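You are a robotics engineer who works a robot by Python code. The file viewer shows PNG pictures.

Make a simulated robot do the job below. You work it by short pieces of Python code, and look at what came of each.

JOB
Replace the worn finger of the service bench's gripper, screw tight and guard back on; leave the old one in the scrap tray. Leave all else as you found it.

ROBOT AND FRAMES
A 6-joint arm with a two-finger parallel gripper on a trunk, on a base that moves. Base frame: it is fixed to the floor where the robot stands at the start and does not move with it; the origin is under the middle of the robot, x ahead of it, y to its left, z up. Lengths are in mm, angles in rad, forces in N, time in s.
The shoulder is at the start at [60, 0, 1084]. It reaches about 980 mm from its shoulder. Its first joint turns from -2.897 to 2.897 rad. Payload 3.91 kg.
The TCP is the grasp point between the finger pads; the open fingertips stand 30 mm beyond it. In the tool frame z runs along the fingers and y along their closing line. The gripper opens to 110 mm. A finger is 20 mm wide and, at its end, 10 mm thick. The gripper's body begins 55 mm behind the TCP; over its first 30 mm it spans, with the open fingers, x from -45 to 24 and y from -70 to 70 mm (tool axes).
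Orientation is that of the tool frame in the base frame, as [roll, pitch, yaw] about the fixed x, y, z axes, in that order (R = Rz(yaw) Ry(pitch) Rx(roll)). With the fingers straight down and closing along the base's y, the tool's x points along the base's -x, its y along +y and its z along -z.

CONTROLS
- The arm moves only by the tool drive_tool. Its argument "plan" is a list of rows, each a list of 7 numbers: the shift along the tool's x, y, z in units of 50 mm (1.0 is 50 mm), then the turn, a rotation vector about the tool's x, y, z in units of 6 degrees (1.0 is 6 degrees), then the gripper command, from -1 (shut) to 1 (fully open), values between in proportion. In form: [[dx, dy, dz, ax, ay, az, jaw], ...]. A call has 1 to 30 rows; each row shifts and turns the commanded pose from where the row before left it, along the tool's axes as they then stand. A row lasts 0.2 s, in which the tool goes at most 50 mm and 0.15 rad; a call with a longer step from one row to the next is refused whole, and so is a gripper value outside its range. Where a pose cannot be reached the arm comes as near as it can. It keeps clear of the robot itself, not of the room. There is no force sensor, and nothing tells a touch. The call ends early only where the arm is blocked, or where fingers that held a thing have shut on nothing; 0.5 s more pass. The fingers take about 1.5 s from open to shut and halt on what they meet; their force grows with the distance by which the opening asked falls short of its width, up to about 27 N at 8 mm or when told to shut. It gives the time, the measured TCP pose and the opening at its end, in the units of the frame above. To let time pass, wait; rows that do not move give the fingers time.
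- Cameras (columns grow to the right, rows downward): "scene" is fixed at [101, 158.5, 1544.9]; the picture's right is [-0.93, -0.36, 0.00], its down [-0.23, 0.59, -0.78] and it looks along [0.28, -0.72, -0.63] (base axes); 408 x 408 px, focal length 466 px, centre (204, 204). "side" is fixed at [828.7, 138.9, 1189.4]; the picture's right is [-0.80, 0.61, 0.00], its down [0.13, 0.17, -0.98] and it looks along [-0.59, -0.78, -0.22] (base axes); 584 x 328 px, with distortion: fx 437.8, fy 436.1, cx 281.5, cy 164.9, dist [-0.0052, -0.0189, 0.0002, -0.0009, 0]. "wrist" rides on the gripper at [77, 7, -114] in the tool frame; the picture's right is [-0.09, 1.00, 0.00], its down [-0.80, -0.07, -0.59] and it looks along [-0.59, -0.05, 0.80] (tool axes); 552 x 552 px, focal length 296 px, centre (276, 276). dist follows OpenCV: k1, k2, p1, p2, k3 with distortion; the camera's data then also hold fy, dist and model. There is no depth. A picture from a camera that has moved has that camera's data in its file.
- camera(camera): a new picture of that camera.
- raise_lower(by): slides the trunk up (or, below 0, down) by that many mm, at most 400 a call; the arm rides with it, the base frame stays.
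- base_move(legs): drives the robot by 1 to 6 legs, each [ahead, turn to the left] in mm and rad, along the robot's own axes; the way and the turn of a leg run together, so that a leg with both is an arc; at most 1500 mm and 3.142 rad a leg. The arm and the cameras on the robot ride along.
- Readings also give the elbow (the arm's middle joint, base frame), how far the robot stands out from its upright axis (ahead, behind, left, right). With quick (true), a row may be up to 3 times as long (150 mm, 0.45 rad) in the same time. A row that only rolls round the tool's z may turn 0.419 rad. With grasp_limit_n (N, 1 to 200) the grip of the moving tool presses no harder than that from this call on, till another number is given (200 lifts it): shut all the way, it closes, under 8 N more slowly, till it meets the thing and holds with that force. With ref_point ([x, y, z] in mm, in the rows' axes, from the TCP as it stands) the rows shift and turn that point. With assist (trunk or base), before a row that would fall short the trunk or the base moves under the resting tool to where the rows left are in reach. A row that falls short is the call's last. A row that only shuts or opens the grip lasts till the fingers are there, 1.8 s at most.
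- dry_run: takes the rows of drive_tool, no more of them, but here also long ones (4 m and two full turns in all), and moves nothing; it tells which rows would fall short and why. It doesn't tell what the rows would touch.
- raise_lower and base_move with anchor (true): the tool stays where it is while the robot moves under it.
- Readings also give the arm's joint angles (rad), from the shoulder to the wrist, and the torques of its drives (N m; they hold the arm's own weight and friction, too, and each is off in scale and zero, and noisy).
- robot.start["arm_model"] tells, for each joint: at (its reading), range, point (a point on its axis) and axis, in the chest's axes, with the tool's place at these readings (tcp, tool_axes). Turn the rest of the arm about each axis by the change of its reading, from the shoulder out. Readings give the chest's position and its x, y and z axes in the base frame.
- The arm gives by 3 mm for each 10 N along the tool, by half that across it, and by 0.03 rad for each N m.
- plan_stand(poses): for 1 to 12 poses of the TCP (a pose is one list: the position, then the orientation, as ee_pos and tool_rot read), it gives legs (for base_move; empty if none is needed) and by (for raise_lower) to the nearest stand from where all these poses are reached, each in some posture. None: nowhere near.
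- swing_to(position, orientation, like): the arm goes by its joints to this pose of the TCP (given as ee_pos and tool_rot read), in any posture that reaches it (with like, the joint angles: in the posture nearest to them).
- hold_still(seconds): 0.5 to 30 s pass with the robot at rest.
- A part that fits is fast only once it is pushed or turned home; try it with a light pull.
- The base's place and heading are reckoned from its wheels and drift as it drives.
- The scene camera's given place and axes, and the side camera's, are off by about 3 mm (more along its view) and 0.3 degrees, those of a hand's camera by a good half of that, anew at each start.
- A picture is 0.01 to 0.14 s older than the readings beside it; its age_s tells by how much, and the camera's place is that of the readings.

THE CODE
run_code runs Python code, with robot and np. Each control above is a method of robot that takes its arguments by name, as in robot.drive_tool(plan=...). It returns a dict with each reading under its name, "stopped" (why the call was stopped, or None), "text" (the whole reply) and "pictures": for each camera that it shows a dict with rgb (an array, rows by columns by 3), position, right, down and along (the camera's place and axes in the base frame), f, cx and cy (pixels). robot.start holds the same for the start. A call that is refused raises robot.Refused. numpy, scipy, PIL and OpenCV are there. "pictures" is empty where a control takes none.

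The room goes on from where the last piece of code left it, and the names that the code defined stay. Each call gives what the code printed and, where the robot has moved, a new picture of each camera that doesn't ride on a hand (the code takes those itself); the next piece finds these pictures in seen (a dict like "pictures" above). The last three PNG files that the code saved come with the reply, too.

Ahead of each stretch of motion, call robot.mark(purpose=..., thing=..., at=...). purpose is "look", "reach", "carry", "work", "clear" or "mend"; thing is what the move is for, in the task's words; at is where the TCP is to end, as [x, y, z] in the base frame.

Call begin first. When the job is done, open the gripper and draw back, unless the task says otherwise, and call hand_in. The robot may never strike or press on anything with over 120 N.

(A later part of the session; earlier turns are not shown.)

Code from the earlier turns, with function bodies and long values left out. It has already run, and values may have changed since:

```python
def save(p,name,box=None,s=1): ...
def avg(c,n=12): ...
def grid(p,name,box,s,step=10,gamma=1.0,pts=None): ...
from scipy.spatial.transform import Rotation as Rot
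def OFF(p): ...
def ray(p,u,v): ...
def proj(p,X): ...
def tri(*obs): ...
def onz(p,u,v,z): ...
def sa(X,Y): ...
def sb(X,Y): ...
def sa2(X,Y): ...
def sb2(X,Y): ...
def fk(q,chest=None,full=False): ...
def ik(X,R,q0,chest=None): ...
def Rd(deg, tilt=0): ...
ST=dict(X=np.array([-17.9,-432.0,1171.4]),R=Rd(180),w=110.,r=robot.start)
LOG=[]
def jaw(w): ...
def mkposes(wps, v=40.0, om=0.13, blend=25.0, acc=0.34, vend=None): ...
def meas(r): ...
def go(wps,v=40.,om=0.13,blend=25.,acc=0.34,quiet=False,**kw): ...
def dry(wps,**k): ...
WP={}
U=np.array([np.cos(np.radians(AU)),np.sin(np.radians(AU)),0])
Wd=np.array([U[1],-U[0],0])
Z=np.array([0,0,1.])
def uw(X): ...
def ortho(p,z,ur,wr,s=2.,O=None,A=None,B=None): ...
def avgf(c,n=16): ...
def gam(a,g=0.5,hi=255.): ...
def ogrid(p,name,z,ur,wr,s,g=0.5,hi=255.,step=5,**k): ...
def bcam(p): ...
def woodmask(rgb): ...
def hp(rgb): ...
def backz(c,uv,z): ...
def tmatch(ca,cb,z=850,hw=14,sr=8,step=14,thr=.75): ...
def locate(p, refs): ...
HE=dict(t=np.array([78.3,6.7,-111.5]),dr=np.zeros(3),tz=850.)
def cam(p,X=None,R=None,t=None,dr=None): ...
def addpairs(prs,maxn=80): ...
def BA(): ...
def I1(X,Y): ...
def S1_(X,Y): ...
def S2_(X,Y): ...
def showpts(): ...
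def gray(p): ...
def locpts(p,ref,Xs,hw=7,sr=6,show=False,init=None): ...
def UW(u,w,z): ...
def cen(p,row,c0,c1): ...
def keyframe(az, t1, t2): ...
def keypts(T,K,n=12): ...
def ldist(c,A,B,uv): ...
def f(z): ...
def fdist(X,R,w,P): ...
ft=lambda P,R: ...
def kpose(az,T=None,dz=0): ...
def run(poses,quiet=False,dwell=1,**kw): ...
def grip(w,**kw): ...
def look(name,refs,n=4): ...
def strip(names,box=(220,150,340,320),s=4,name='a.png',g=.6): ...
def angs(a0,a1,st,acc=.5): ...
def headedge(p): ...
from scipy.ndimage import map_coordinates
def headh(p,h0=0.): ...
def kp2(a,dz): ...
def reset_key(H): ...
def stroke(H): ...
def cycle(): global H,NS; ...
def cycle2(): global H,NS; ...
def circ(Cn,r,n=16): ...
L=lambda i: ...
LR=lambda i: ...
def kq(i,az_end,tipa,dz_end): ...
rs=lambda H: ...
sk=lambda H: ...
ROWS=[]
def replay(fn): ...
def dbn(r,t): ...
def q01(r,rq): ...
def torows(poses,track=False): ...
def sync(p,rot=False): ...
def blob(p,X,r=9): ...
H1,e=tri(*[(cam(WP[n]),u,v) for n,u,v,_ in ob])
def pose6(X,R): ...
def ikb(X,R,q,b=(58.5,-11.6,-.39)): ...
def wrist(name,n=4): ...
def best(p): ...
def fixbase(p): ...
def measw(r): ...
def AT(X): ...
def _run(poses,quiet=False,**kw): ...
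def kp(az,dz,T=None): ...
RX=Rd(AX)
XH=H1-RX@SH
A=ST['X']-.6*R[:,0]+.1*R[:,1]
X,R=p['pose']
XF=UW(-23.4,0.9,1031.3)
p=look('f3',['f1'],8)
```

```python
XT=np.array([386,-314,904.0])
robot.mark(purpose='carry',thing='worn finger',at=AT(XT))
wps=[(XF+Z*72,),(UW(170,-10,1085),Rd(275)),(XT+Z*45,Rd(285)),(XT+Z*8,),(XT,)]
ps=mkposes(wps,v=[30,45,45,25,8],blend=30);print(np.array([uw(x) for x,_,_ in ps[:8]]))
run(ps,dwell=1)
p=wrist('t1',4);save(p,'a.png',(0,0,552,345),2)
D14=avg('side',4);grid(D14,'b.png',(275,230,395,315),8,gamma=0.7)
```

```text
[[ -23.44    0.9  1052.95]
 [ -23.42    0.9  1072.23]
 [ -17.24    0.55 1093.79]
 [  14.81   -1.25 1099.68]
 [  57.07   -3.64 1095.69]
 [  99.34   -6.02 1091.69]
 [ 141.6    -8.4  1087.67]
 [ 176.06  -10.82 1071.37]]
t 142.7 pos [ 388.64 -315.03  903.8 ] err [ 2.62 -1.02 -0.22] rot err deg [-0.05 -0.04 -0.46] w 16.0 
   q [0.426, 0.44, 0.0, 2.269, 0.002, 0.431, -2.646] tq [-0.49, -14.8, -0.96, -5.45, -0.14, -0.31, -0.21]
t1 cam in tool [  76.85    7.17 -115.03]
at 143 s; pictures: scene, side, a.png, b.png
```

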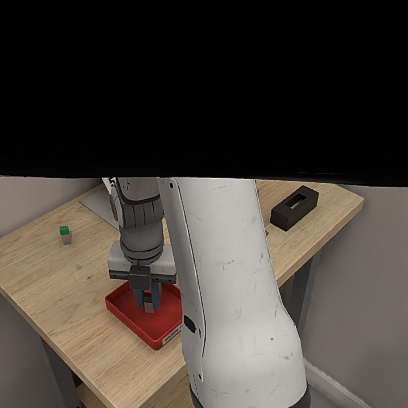

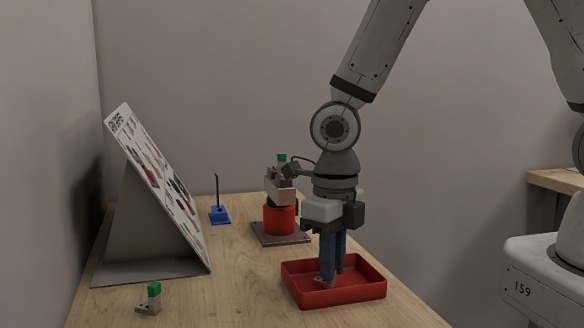

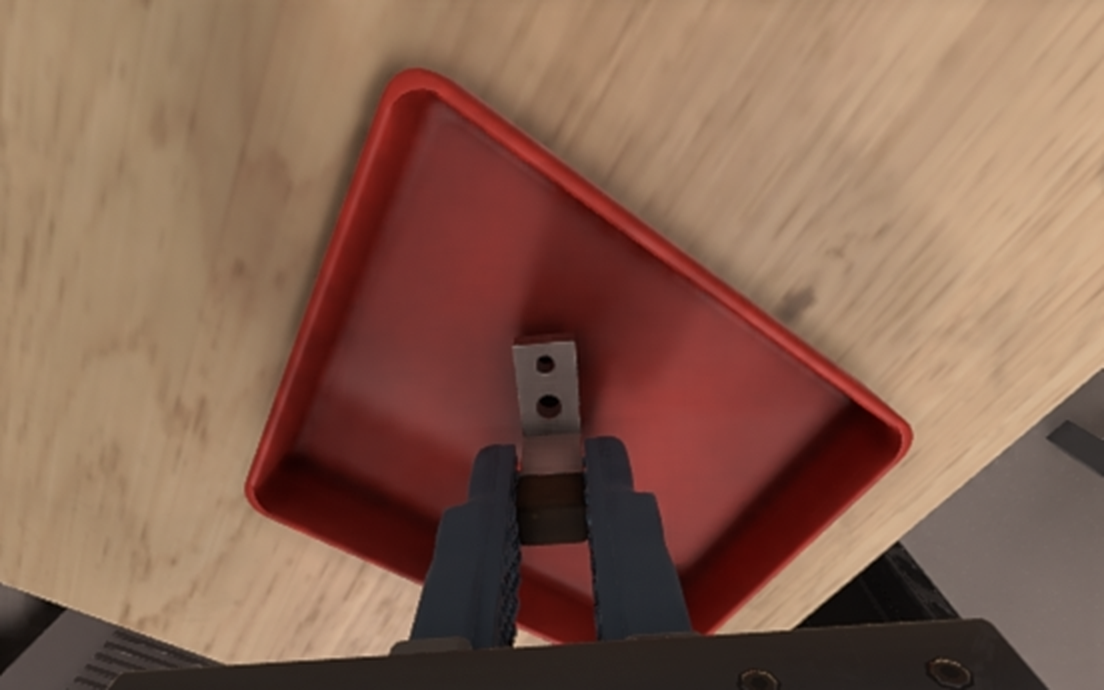

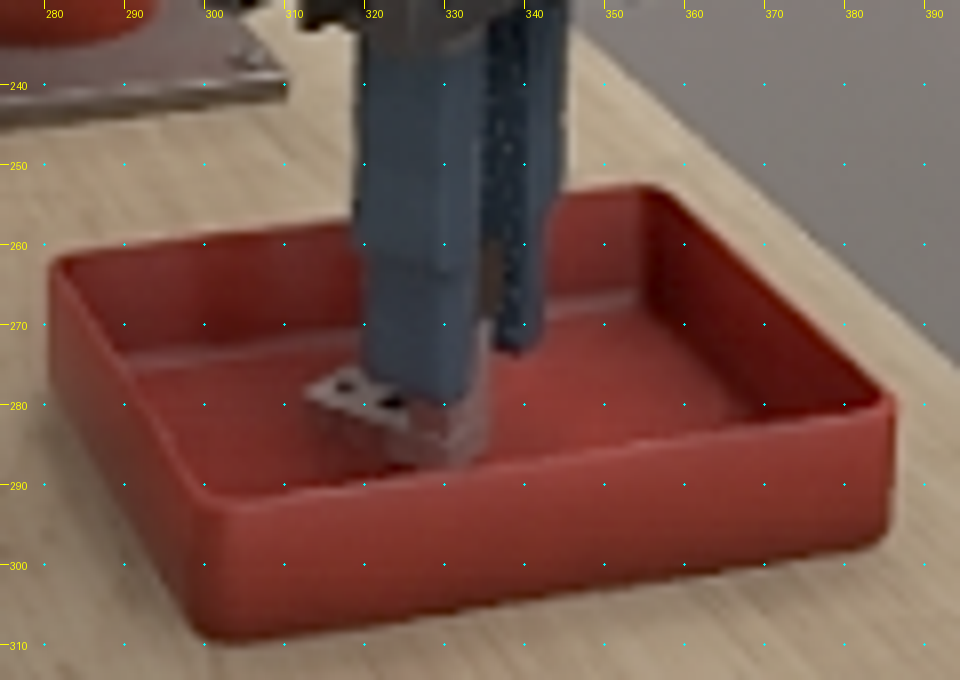

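```python
robot.mark(purpose='clear',thing='worn finger',at=AT(XT+Z*45))
run([(ST['X']-Z*1,ST['R'],0),(ST['X']-Z*1,ST['R'],34)],dwell=0)
ST['X']=ST['X']+[1.8,-1,0]
XN=np.array([632,-413.5,900.5]);RN=Rd(305.7)
robot.mark(purpose='reach',thing='new finger',at=AT(XN))
go([(ST['X']+Z*55,),(XN+Z*58-np.array([25,-10,0]),RN),(XN+Z*34,)],v=[30,45,25],blend=25,dwell=2)
p=look('p1',['k1','k5'],8);save(p,'a.png',(0,0,552,345),2)
ogrid(cam(p),'b.png',858.6,(-40,15),(-15,15),20,O=XN*[1,1,0],A=-RN[:,0],B=RN[:,1])
```

```text
t 143.4 pos [ 388.03 -315.72  903.9 ] err [ 2.01 -1.72  0.88] rot err deg [-0.11 -0.24 -0.06] w 33.9 
   q [0.426, 0.442, 0.0, 2.269, 0.005, 0.428, -2.651] tq [0.46, -16.01, -0.71, -5.46, -0.22, -0.26, -0.14]
t 146.1 pos [ 633.16 -415.61  936.5 ] err [ 1.17 -2.05  1.97] rot err deg [-0.25 -0.14 -0.25] w 33.9 
   q [0.253, 0.829, 0.0, 1.367, -0.002, 0.942, -2.834] tq [0.15, -28.26, -1.14, -9.32, -0.21, -0.26, -0.22]
p1 cam in tool [  75.23    7.04 -112.52]
n 134 res px 0.05660804019042587 d [ 2.04 -1.08 -0.42  0.   -0.01  0.13]
   vs cmd [ 2.69 -1.75  0.45] [-0.22 -0.17 -0.05] age 0.123
at 146 s; pictures: scene, side, a.png, b.png
```

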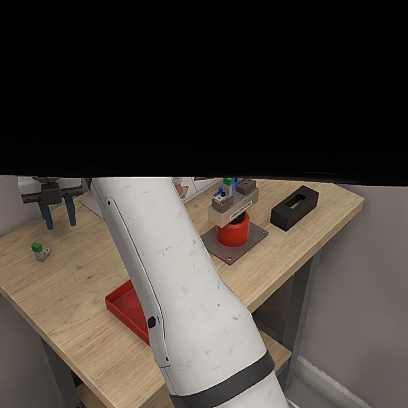

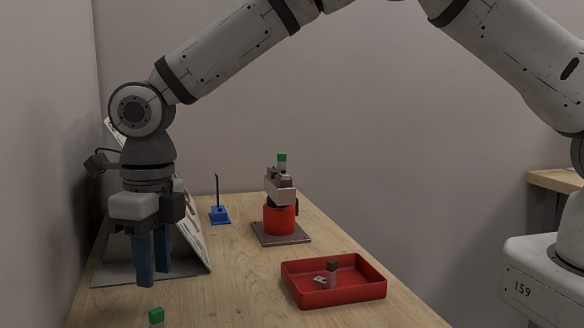

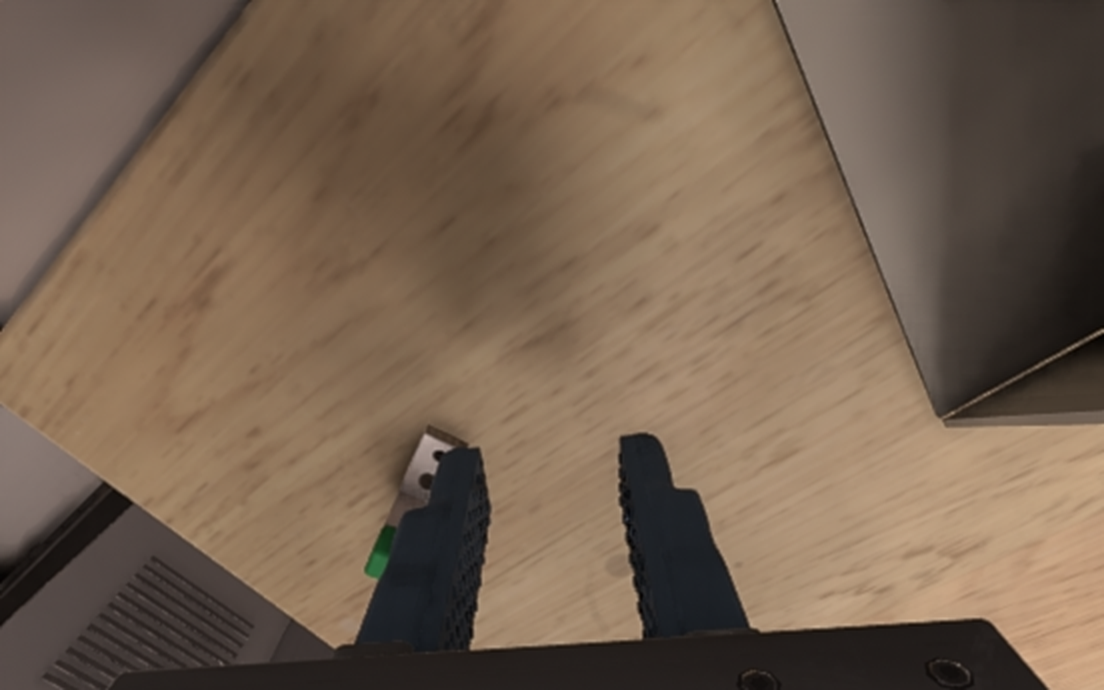

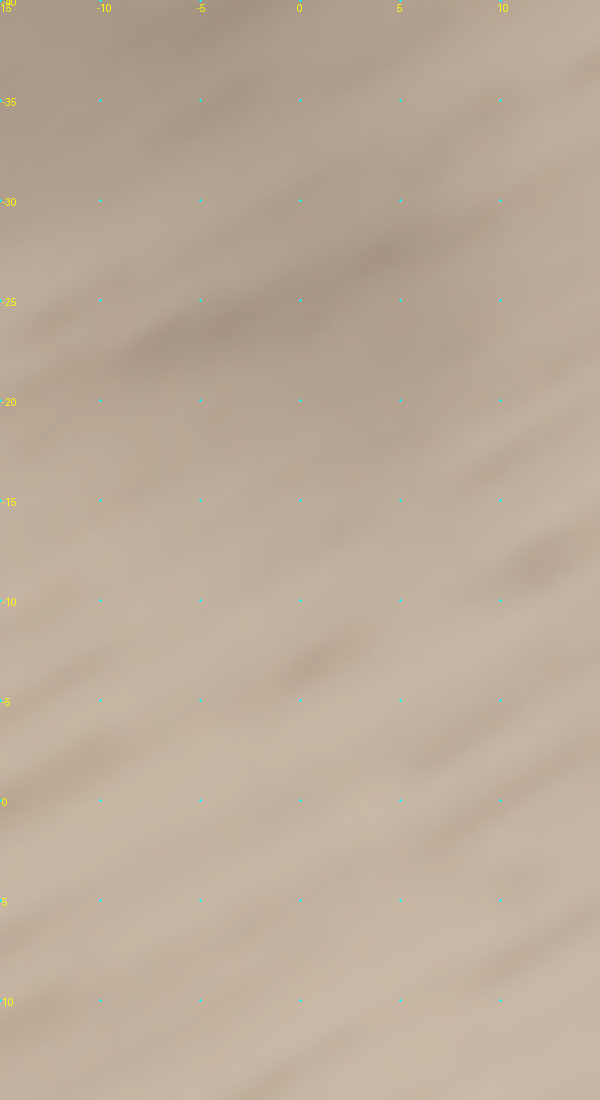

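```python
X_,R_=LOG[-2][0]+[1.8,-1,0],LOG[-2][1];zs=[]
for r in ROWS[-1]:
    X_=X_+R_@r[:3]*50;R_=R_@Rot.from_rotvec(np.radians(r[3:6]*6)).as_matrix();zs.append(X_)
print(np.array(zs)[-7:]);print(LOG[-1][2]['text'])
S15=avg('scene',8);D15=avg('side',8)
grid(S15,'a.png',(22,232,62,272),22,gamma=0.8,step=5)
grid(WP['p1'],'c.png',(175,205,250,295),11,gamma=0.7,step=5)
ogrid(cam(WP['p1']),'b.png',858.6,(-25,35),(-75,-20),16,O=XN*[1,1,0],A=-RN[:,0],B=RN[:,1],g=.7)
```

```text
[[ 548.3  -379.78  958.33]
 [ 587.61 -395.68  958.33]
 [ 614.99 -406.69  950.13]
 [ 626.42 -411.28  939.83]
 [ 632.   -413.56  934.53]
 [ 632.   -413.56  934.53]
 [ 632.   -413.56  934.53]]
time_s: 146.1
ee_pos: [637.4, -406.2, 936.5]
tool_rot: [3.141, -0.005, -0.937]
width: 33.9
joint angles: [0.253, 0.829, 0.0, 1.367, -0.002, 0.942, -2.834]
joint torques: [0.15, -28.26, -1.14, -9.32, -0.21, -0.26, -0.22]
elbow: [372.3, -214.2, 1326.9]
joints allow a turn about the tool's z of: [5.76, -0.175]
trunk travel left (down, up): [-509.0, 101.0]
robot x, y, heading: [60.3, -1.9, -0.378]
stands out: [771.0, 260.0, 263.0, 263.0]
chest position: [60.9, -2.3, 1084.2]
chest axes: [[0.93, -0.3675, -0.0002], [0.3675, 0.93, 0.0], [0.0002, -0.0001, 1.0]]
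at 146 s; pictures: a.png, c.png, b.png
```

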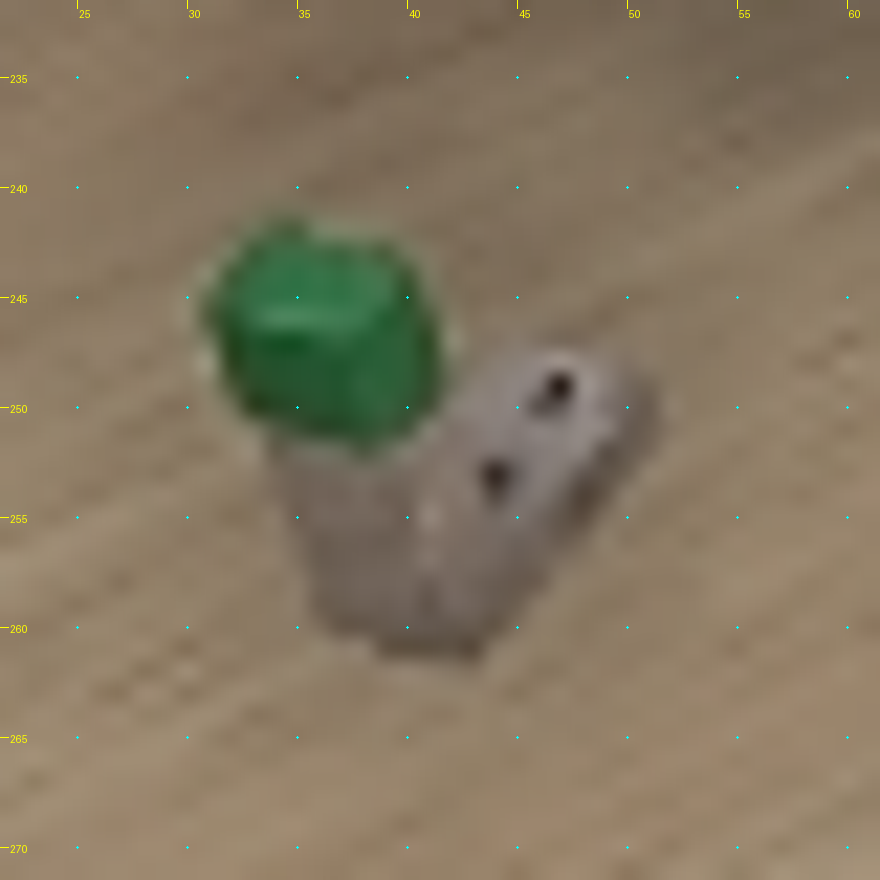

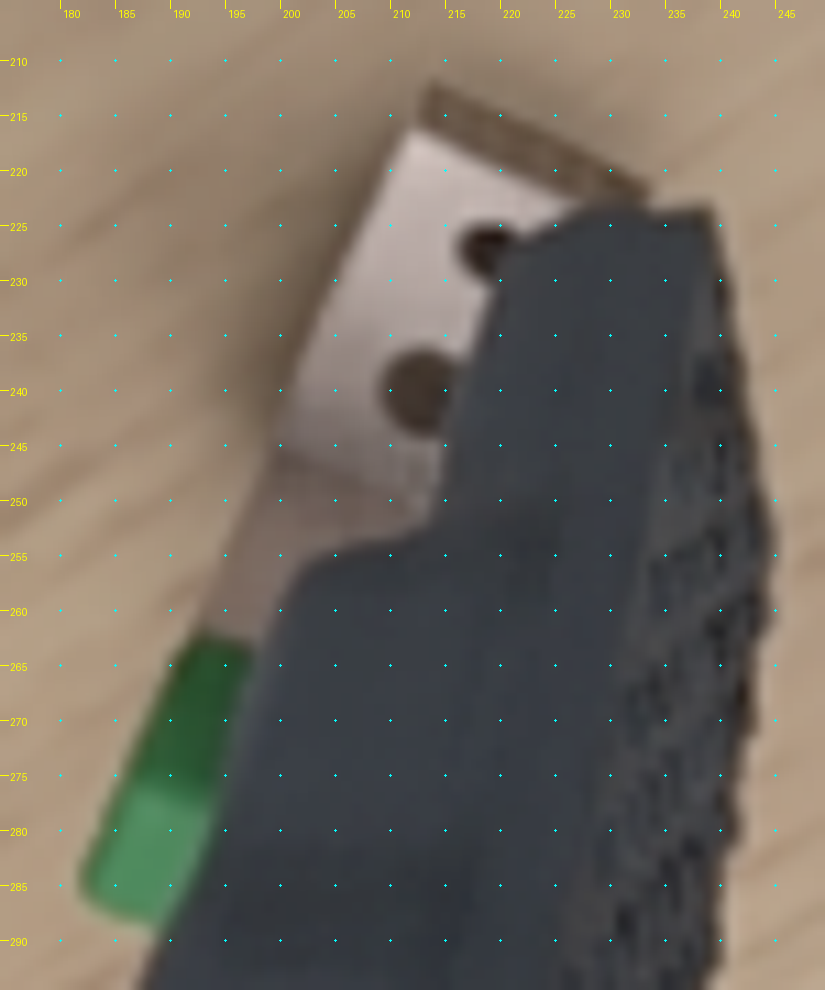

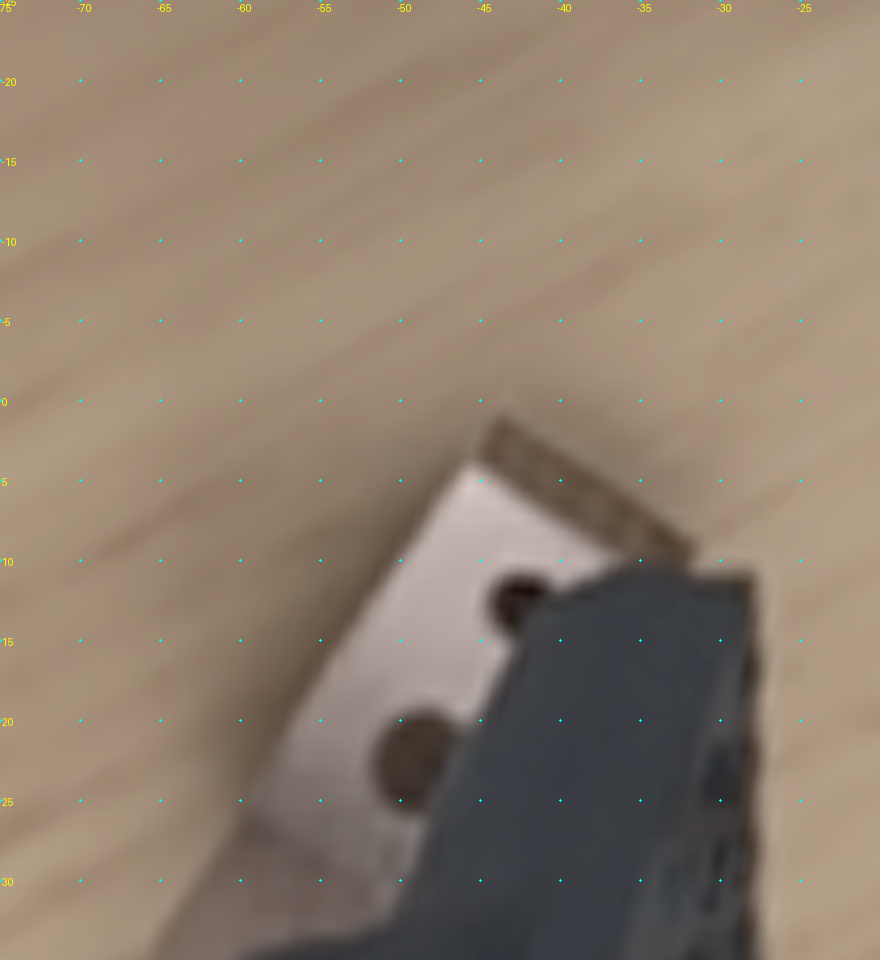

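```python
sync(WP['p1'],True)
hole=XN*[1,1,0]-22.5*RN[:,0]-48.7*RN[:,1];RN2=Rd(272.6);XN2=hole-13.2*RN2[:,0]+Z*900.5;print(XN2,uw(XN2))
robot.mark(purpose='reach',thing='new finger',at=AT(XN2))
go([(XN2+Z*50,RN2),(XN2+Z*14,)],v=[25,15],blend=12,dwell=2)
p=look('p2',['p1'],8);save(p,'a.png',(0,0,552,345),2)
ogrid(cam(p),'b.png',858.6,(-40,15),(-15,15),20,O=XN2*[1,1,0],A=-RN2[:,0],B=RN2[:,1],g=.7)
```

```text
[ 657.82 -353.62  900.5 ] [317.52 247.17 900.5 ]
t 148.4 pos [ 655.5  -353.33  916.2 ] err [-2.33  0.33  1.73] rot err deg [0.45 0.22 0.19] w 33.9 
   q [0.155, 0.827, 0.0, 1.431, 0.005, 0.89, -2.169] tq [0.37, -27.73, -1.08, -8.87, -0.29, -0.21, -0.21]
p2 cam in tool [  78.02    7.06 -114.5 ]
n 116 res px 0.09418286521014353 d [ 1.69 -0.89 -0.67  0.07 -0.    0.03]
   vs cmd [-0.42 -0.58  1.02] [0.41 0.19 0.25] age 0.123
at 148 s; pictures: scene, side, a.png, b.png
```

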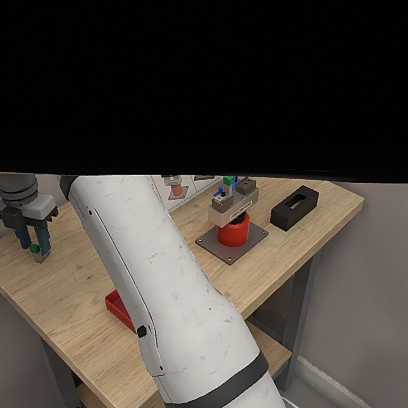

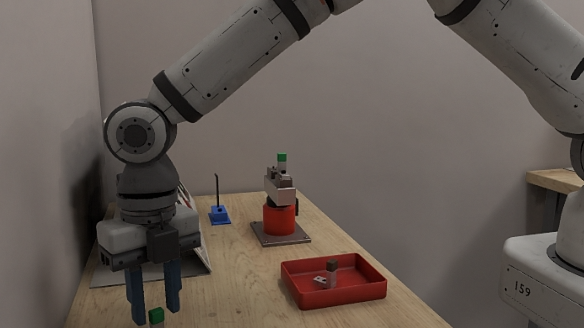

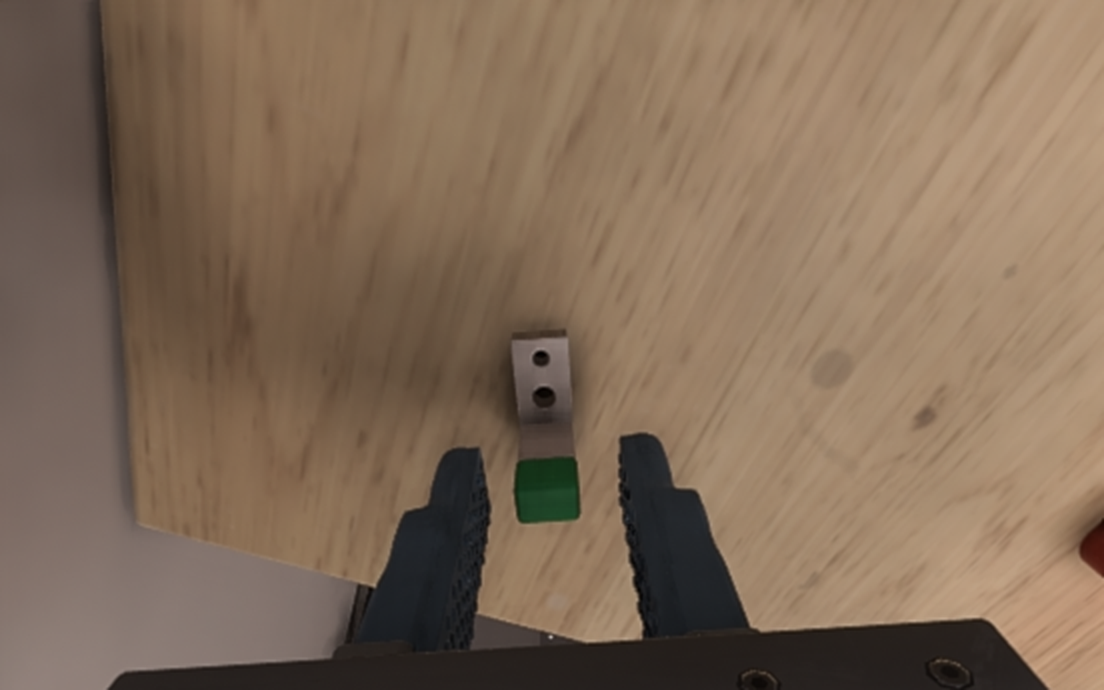

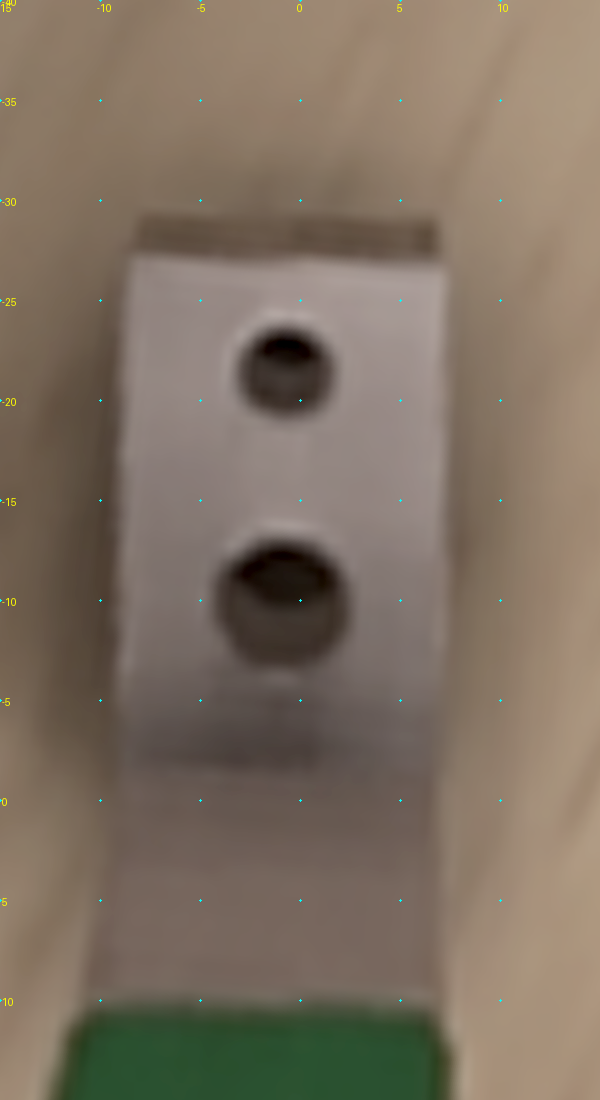

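```python
sync(WP['p2'],True)
XN3=XN2-3.1*RN2[:,0]-1.1*RN2[:,1];RN3=Rd(271.5)
robot.mark(purpose='reach',thing='new finger',at=AT(XN3))
go([(XN3,RN3,26)],v=8,dwell=0)
p=wrist('p3',2);q=proj(cam(WP['f2'],np.zeros(3),np.eye(3)),[0,0,5])[0];print(q,p['rgb'][int(q[1])-3,int(q[0])])
a=p['rgb'].astype(int);m=(a[...,1]>a[...,0]+12)&(a[...,1]>a[...,2]+8);vv,uu=np.nonzero(m[:320]);print(uu.mean(),vv.mean())
assert abs(uu.mean()-275)<6 and abs(vv.mean()-254)<8
grip(0)
p=look('p4',['p2'],8)
strip(['f2','p3','p4'],(230,130,320,290),5,g=.6)
```

```text
t 149.7 pos [ 655.45 -350.03  900.2 ] err [-3.37  0.48 -0.31] rot err deg [-0.17  0.03 -0.43] w 26.9 
   q [0.148, 0.845, 0.0, 1.445, -0.002, 0.85, -2.129] tq [-0.22, -28.31, -0.73, -9.07, -0.21, -0.13, -0.26]
p3 cam in tool [  76.16    6.53 -113.27]
[275.57 259.8 ] [20 51 27]
274.30198915009044 255.01989150090415
t 150.2 pos [ 655.97 -348.54  899.3 ] err [-2.85  1.97 -1.21] rot err deg [-0.17  0.03 -0.43] w 16.4 
   q [0.147, 0.845, 0.0, 1.449, -0.002, 0.848, -2.128] tq [0.45, -27.44, -1.12, -8.68, -0.29, -0.1, -0.23]
p4 cam in tool [  77.68    6.28 -113.86]
n 322 res px 0.12574844092539195 d [ 1.74 -0.99  0.4   0.02 -0.    0.1 ]
   vs cmd [-0.74  1.05 -0.97] [-0.13 -0.01 -0.25] age 0.123
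at 150 s; pictures: scene, side, a.png
```

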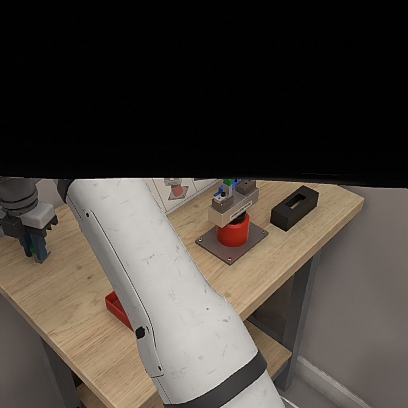

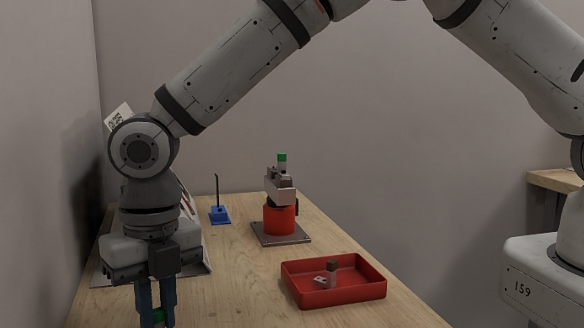

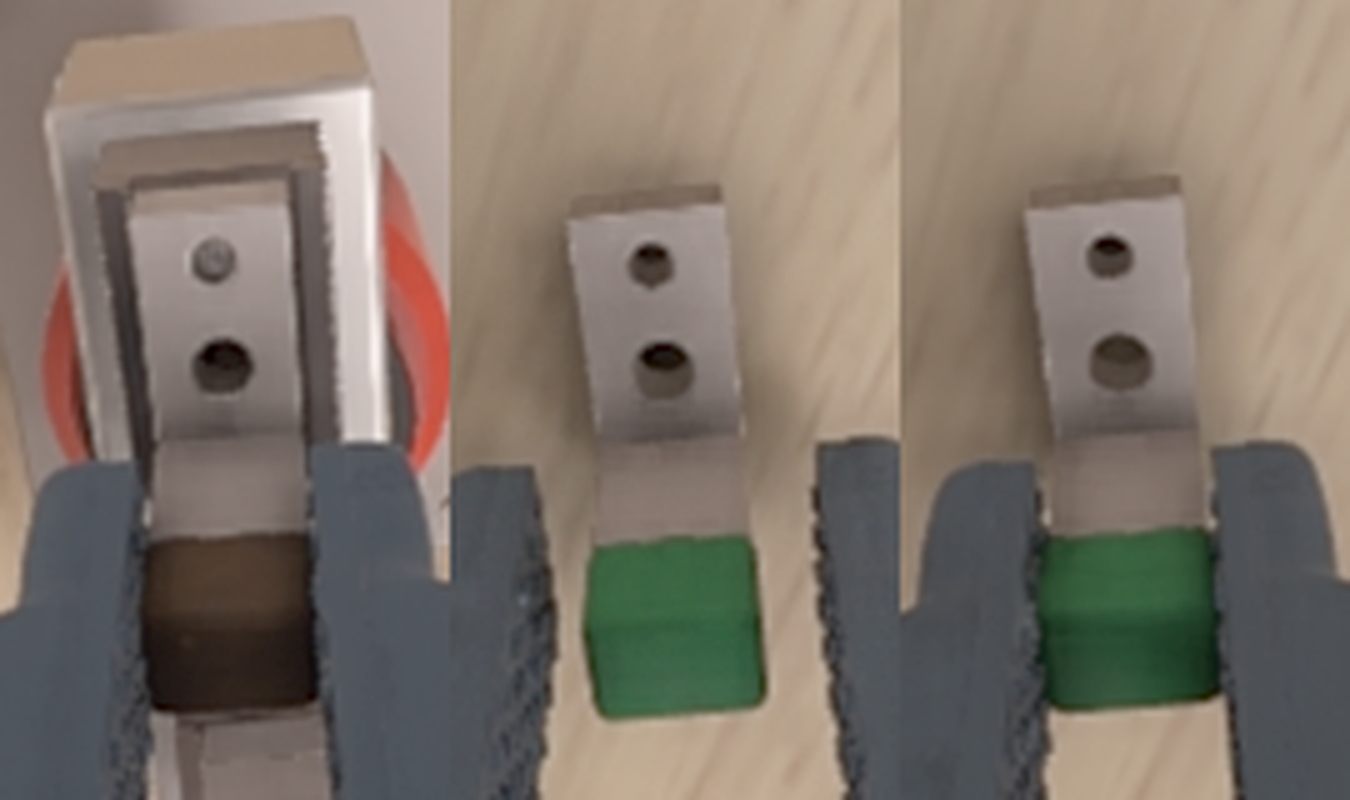

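```python
ST['X'],ST['R']=best(WP['p4'])
XF=UW(-23.2,1.3,1030.8)
robot.mark(purpose='carry',thing='new finger',at=AT(XF))
wps=[(ST['X']+Z*50,),(UW(150,50,1100),Rd(255)),(XF+Z*74-4*U,RX),(XF+Z*40,),(XF+Z*15,)]
ps=mkposes(wps,v=[25,45,45,25,15],blend=30);print(np.array([uw(x) for x,_,_ in ps[-9:]]))
run(ps,dwell=2)
p=look('p5',['f1','f3'],10);print(uw(p['pose'][0]))
strip(['f3','p4','p5'],(230,130,320,290),5,g=.6)
```

```text
[[ 139.35   48.76 1098.6 ]
 [  98.02   35.72 1101.41]
 [  55.35   23.99 1102.56]
 [  12.67   12.26 1103.72]
 [ -20.67    2.93 1099.55]
 [ -24.28    1.3  1079.08]
 [ -23.22    1.3  1060.9 ]
 [ -23.2     1.3  1050.82]
 [ -23.2     1.3  1045.8 ]]
t 154.3 pos [ 300.13 -575.63 1045.4 ] err [-0.52 -0.67 -0.36] rot err deg [ 0.06 -0.31  0.15] w 16.4 
   q [0.86, 0.545, 0.0, 1.557, 0.005, 1.038, -2.438] tq [0.01, -23.34, -0.82, -9.81, -0.13, -0.11, -0.26]
p5 cam in tool [  76.55    7.16 -114.96]
n 219 res px 0.0540345200817427 d [-0.63  0.35 -0.35 -0.03 -0.04  0.1 ]
   vs cmd [-0.91  0.07 -0.26] [-0.01 -0.33  0.31] age 0.123
[ -23.5     0.43 1045.51]
at 154 s; pictures: scene, side, a.png
```

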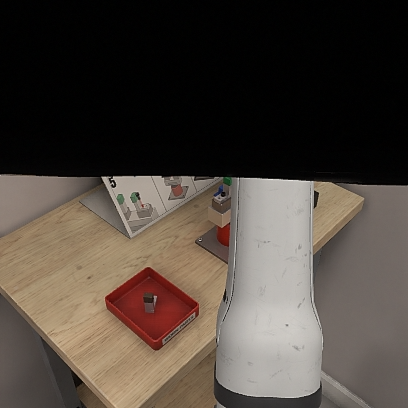

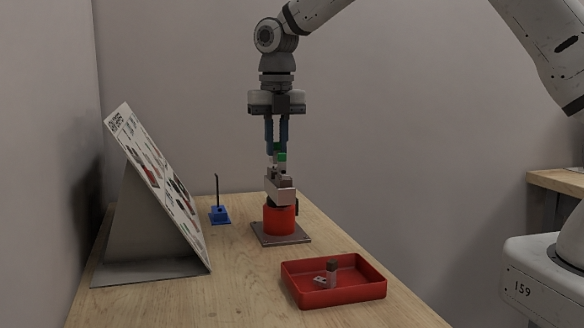

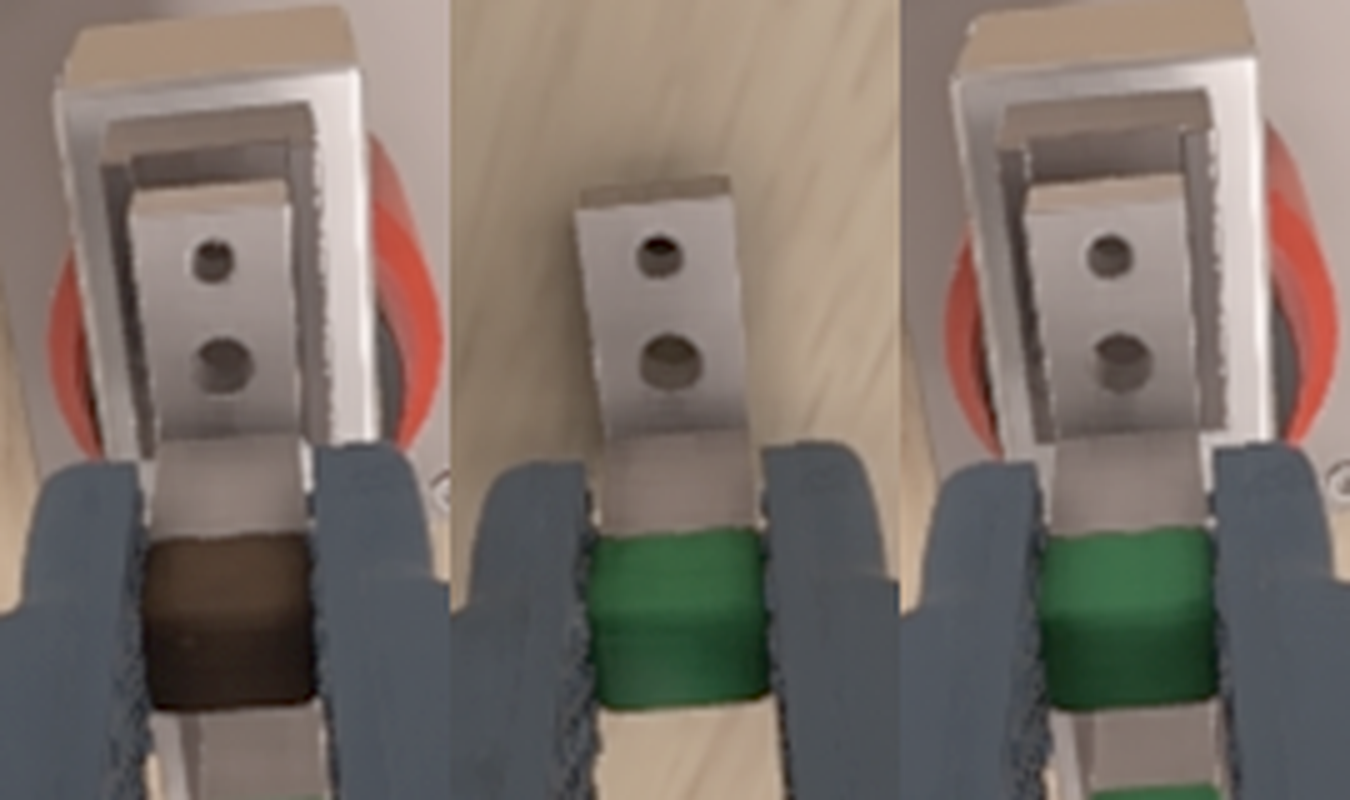

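```python
def darkc(p,u,v,r):
    g=np.asarray(p['rgb'],np.float32).mean(2)
    for it in range(3):
        A=np.arange(24)*np.pi/12;ss=np.arange(r-2.2,r+2.2,.1);rs=[]
        for a in A:
            pr=map_coordinates(g,[v+ss*np.sin(a),u+ss*np.cos(a)],order=1);lo,hi=pr[:6].mean(),pr[-6:].mean();rs.append(ss[-1]-np.clip((pr-lo)/(hi-lo+1e-6),0,1).sum()*.1)
        co=np.linalg.lstsq(np.c_[np.cos(A),np.sin(A),np.ones(24)],rs,rcond=None)[0];u+=co[0];v+=co[1];r=co[2]
    return u,v
def holes(n,z):
    p=WP[n];X,R=p['pose'];return [R.T@(onz(cam(p),*darkc(p,*q),z)-X) for q in((272,181,4.3),(273.8,202.3,6))]
hN=holes('p4',HE['tz']+8);hO=holes('f2',989.45);print(hN,hO)
def wp(n,h): X,R=WP[n]['pose'];return np.array([uw(X+R@v) for v in h])
print(wp('f2',hO));print(wp('f3',hO));print(wp('p5',hN))
print([uw(onz(cam(WP['f1']),*darkc(WP['f1'],*q),989.45)) for q in((269,180.5,4.3),(271.2,201.5,6))])
a=[ogrid(cam(WP[n]),None,983.8,(-62,-20),(-16,14),16) for n in('f1','f3','p5')];save(np.hstack(a),'a.png')
```

```text
[array([25.23,  0.11, 40.97]), array([13.72,  0.19, 40.95])] [array([24.48,  0.47, 41.83]), array([12.91,  0.34, 41.82])]
[[-48.33   1.37 989.45]
 [-36.76   1.55 989.45]]
[[ -49.19    0.97 1001.99]
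 [ -37.62    1.15 1001.98]]
[[ -48.65    0.67 1004.48]
 [ -37.14    0.53 1004.53]]
[array([-48.36,   0.68, 989.45]), array([-36.83,   0.86, 989.45])]
at 154 s; pictures: a.png
```

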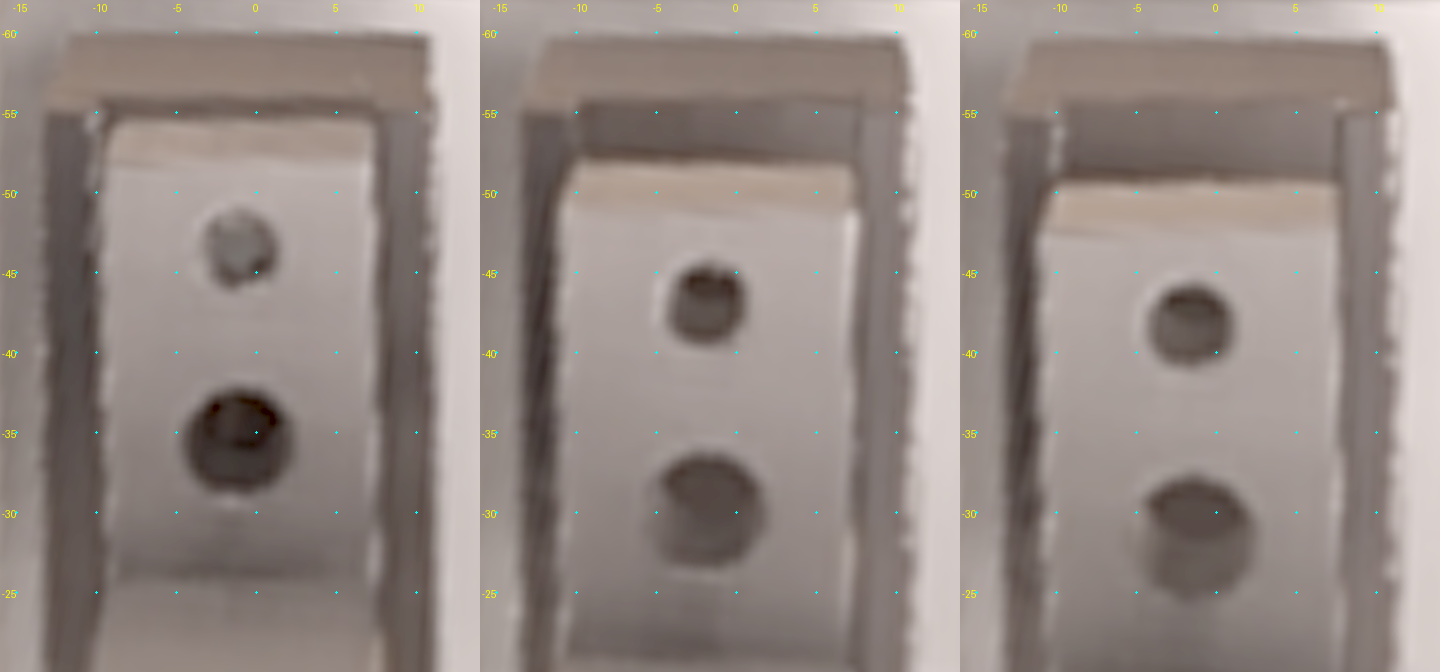

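```python
sync(WP['p5'],True)
XF=UW(-42.55,1.05,989.45)-RX@((hN[0]+hN[1])/2)
robot.mark(purpose='carry',thing='new finger',at=AT(XF))
run([(XF+Z*d,RX,0) for d in (13,10.5,8.5,6.5,4.5,3,1.5,0,-1)],dwell=2)
p=look('p6',['f1','f3'],10);print(wp('p6',hN))
strip(['f2','p5','p6'],(230,130,320,290),5,g=.6)
```

```text
t 156.6 pos [ 300.63 -575.74 1030.1 ] err [-0.01 -0.93  0.69] rot err deg [-0.11  0.33 -0.42] w 16.4 
   q [0.855, 0.565, 0.0, 1.569, -0.005, 1.011, -2.416] tq [-0.18, -22.51, -1.17, -10.32, -0.27, -0.91, -0.27]
p6 cam in tool [  75.95    6.98 -115.77]
n 243 res px 0.03191389983162196 d [ 0.1   0.04 -0.38  0.04  0.07  0.07]
   vs cmd [ 0.76 -0.17  0.99] [ 0.    0.32 -0.32] age 0.122
[[-48.27   1.54 989.49]
 [-36.76   1.52 989.49]]
at 157 s; pictures: scene, side, a.png
```

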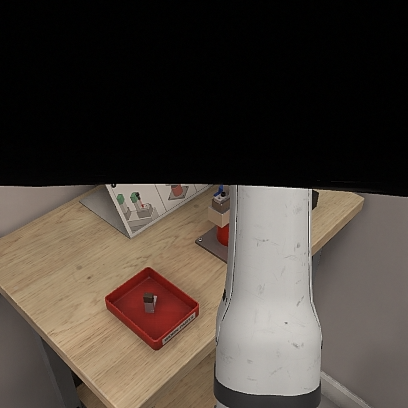

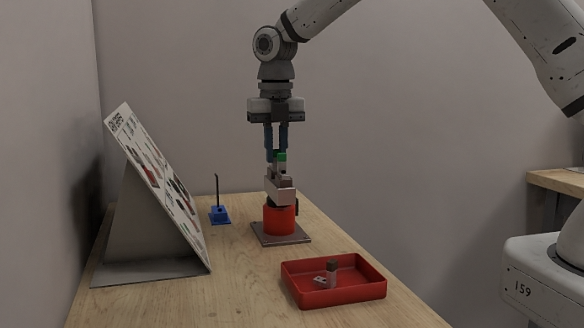

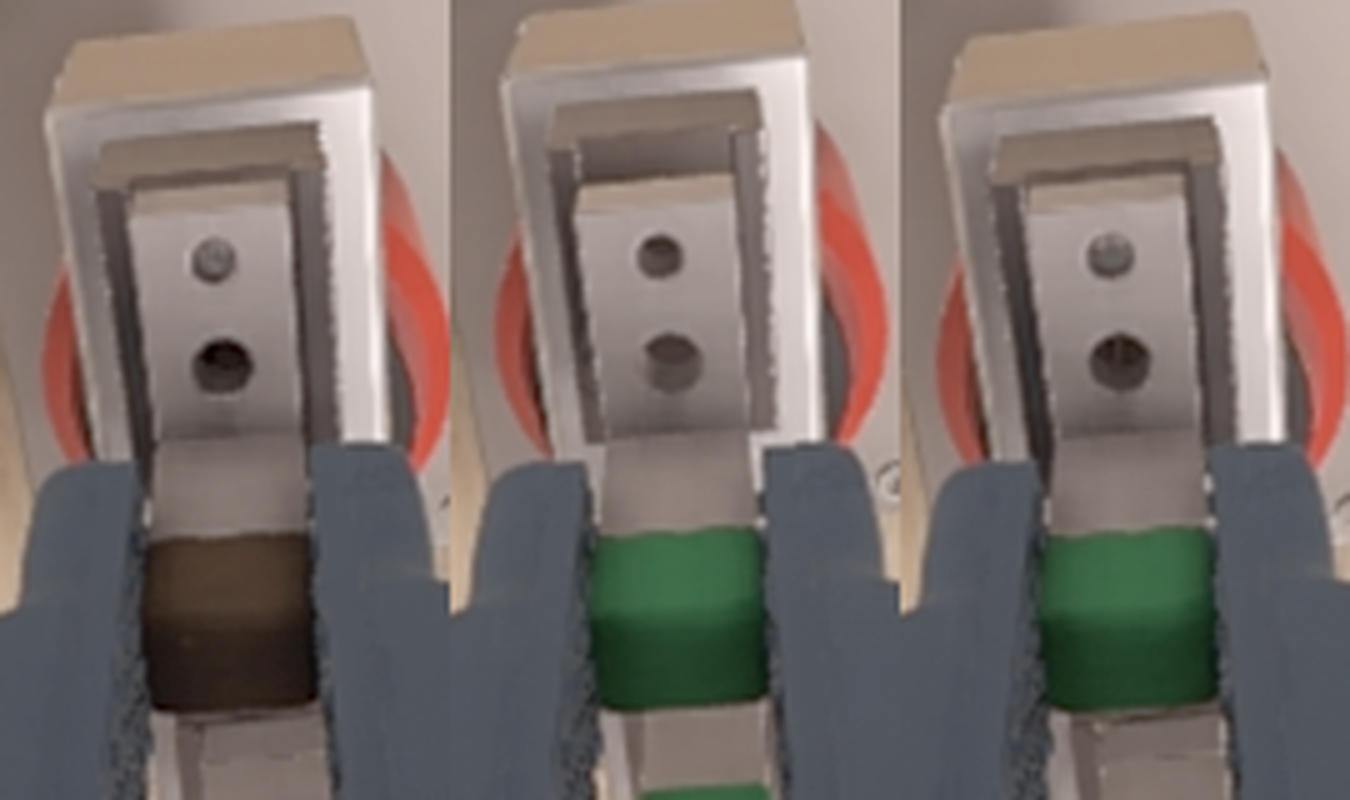

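```python
robot.mark(purpose='work',thing='new finger',at=AT(XF))
A=XF-.5*Wd
run([(A-Z*2,RX,0),(A-Z*3.2,RX,0)],dwell=1)
p=look('p7',['f1','f3'],4);print(wp('p7',hN))
robot.mark(purpose='clear',thing='new finger',at=AT(XF))
run([(A-Z*.3,RX,0),(A-Z*.3,RX,28)],dwell=0)
p=look('p8',['f1','f3'],10)
print([uw(onz(cam(p),*darkc(p,*q),989.45)) for q in((272,181,4.3),(273.8,202.3,6))])
a=[ogrid(cam(WP[n]),None,989.45,(-62,-20),(-16,14),16) for n in('f1','p7','p8')];save(np.hstack(a),'a.png')
```

```text
t 157.3 pos [ 300.33 -575.54 1030.  ] err [ 0.15 -0.91  2.79] rot err deg [-0.25  0.   -0.36] w 16.4 
   q [0.857, 0.564, 0.0, 1.574, -0.002, 1.002, -2.423] tq [0.65, -19.4, -0.49, -8.07, -0.64, -0.59, -0.18]
p7 cam in tool [  76.44    6.24 -115.81]
n 249 res px 0.056027265678295635 d [-0.08  0.35  0.06  0.02  0.01  0.05]
   vs cmd [ 0.75 -0.28  3.18] [-0.23 -0.01 -0.22] age 0.122
[[-48.43   1.4  989.51]
 [-36.92   1.36 989.49]]
t 158.5 pos [ 299.33 -575.72 1030.7 ] err [-0.85 -1.1   0.59] rot err deg [-0.25  0.   -0.36] w 28.1 
   q [0.859, 0.562, 0.0, 1.574, -0.002, 1.002, -2.424] tq [-0.11, -23.02, -0.88, -9.44, -0.26, -0.2, -0.16]
p8 cam in tool [  77.53    5.48 -113.2 ]
n 234 res px 0.06428520201667709 d [ 0.05  0.36 -0.52  0.02 -0.01  0.15]
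   vs cmd [-0.05 -1.   -0.32] [-0.24 -0.01 -0.16] age 0.122
[array([-48.32,   1.18, 989.45]), array([-36.81,   1.22, 989.45])]
at 159 s; pictures: scene, side, a.png
```

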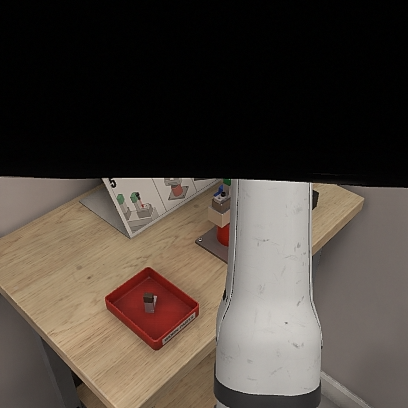

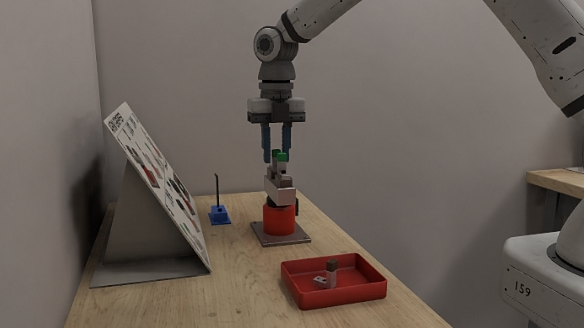

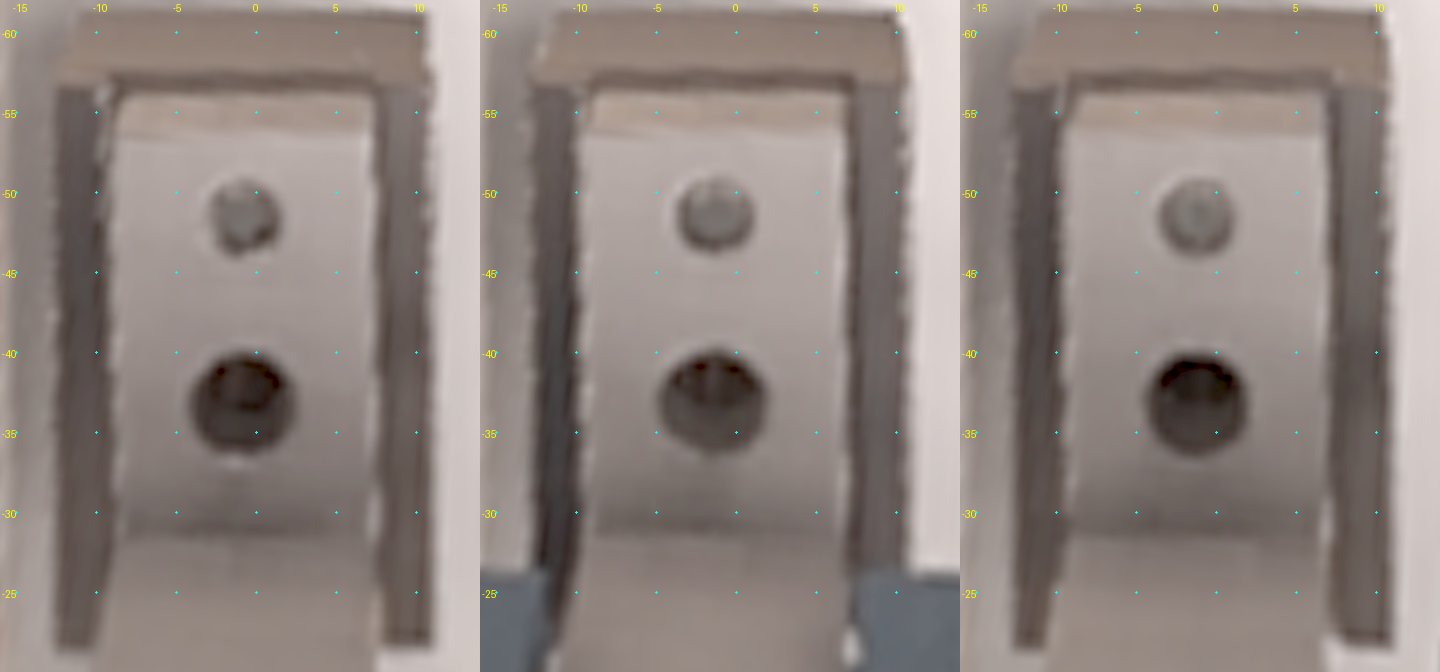

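```python
sync(WP['p8']);ST['R']=Rot.from_rotvec(np.radians([-.12,.05,-.22])).as_matrix()@ST['R']
robot.mark(purpose='reach',thing='screw',at=AT(XH))
go([(UW(-58,1,1038),RX),(UW(-100,70,1025),None,21),(XH+Z*50+2*U,),(XH+Z*12,)],v=[20,40,40,20],blend=18,dwell=2)
p=look('q1',['n5','m5'],10);X,R=p['pose'];print('H1 in tool',R.T@(H1-X))
grid(p,'a.png',(235,180,320,280),9,gamma=0.5,step=5,pts=proj(cam(p),circ(H1+6*Z,5,8)))
```

```text
t 161.0 pos [ 366.81 -704.05  917.4 ] err [-0.36 -1.07  0.56] rot err deg [0.09 0.06 0.1 ] w 20.9 
   q [0.827, 1.072, 0.0, 0.93, 0.0, 1.141, -2.4] tq [0.15, -32.37, -1.1, -9.92, -0.25, -0.28, -0.22]
q1 cam in tool [  75.89    7.4  -113.16]
n 219 res px 0.08473278535873875 d [ 1.12 -0.32 -1.09 -0.14 -0.03  0.08]
   vs cmd [ 0.98 -0.64 -1.26] [-0.1   0.    0.23] age 0.122
H1 in tool [-5.78  1.16 40.69]
at 161 s; pictures: scene, side, a.png
```

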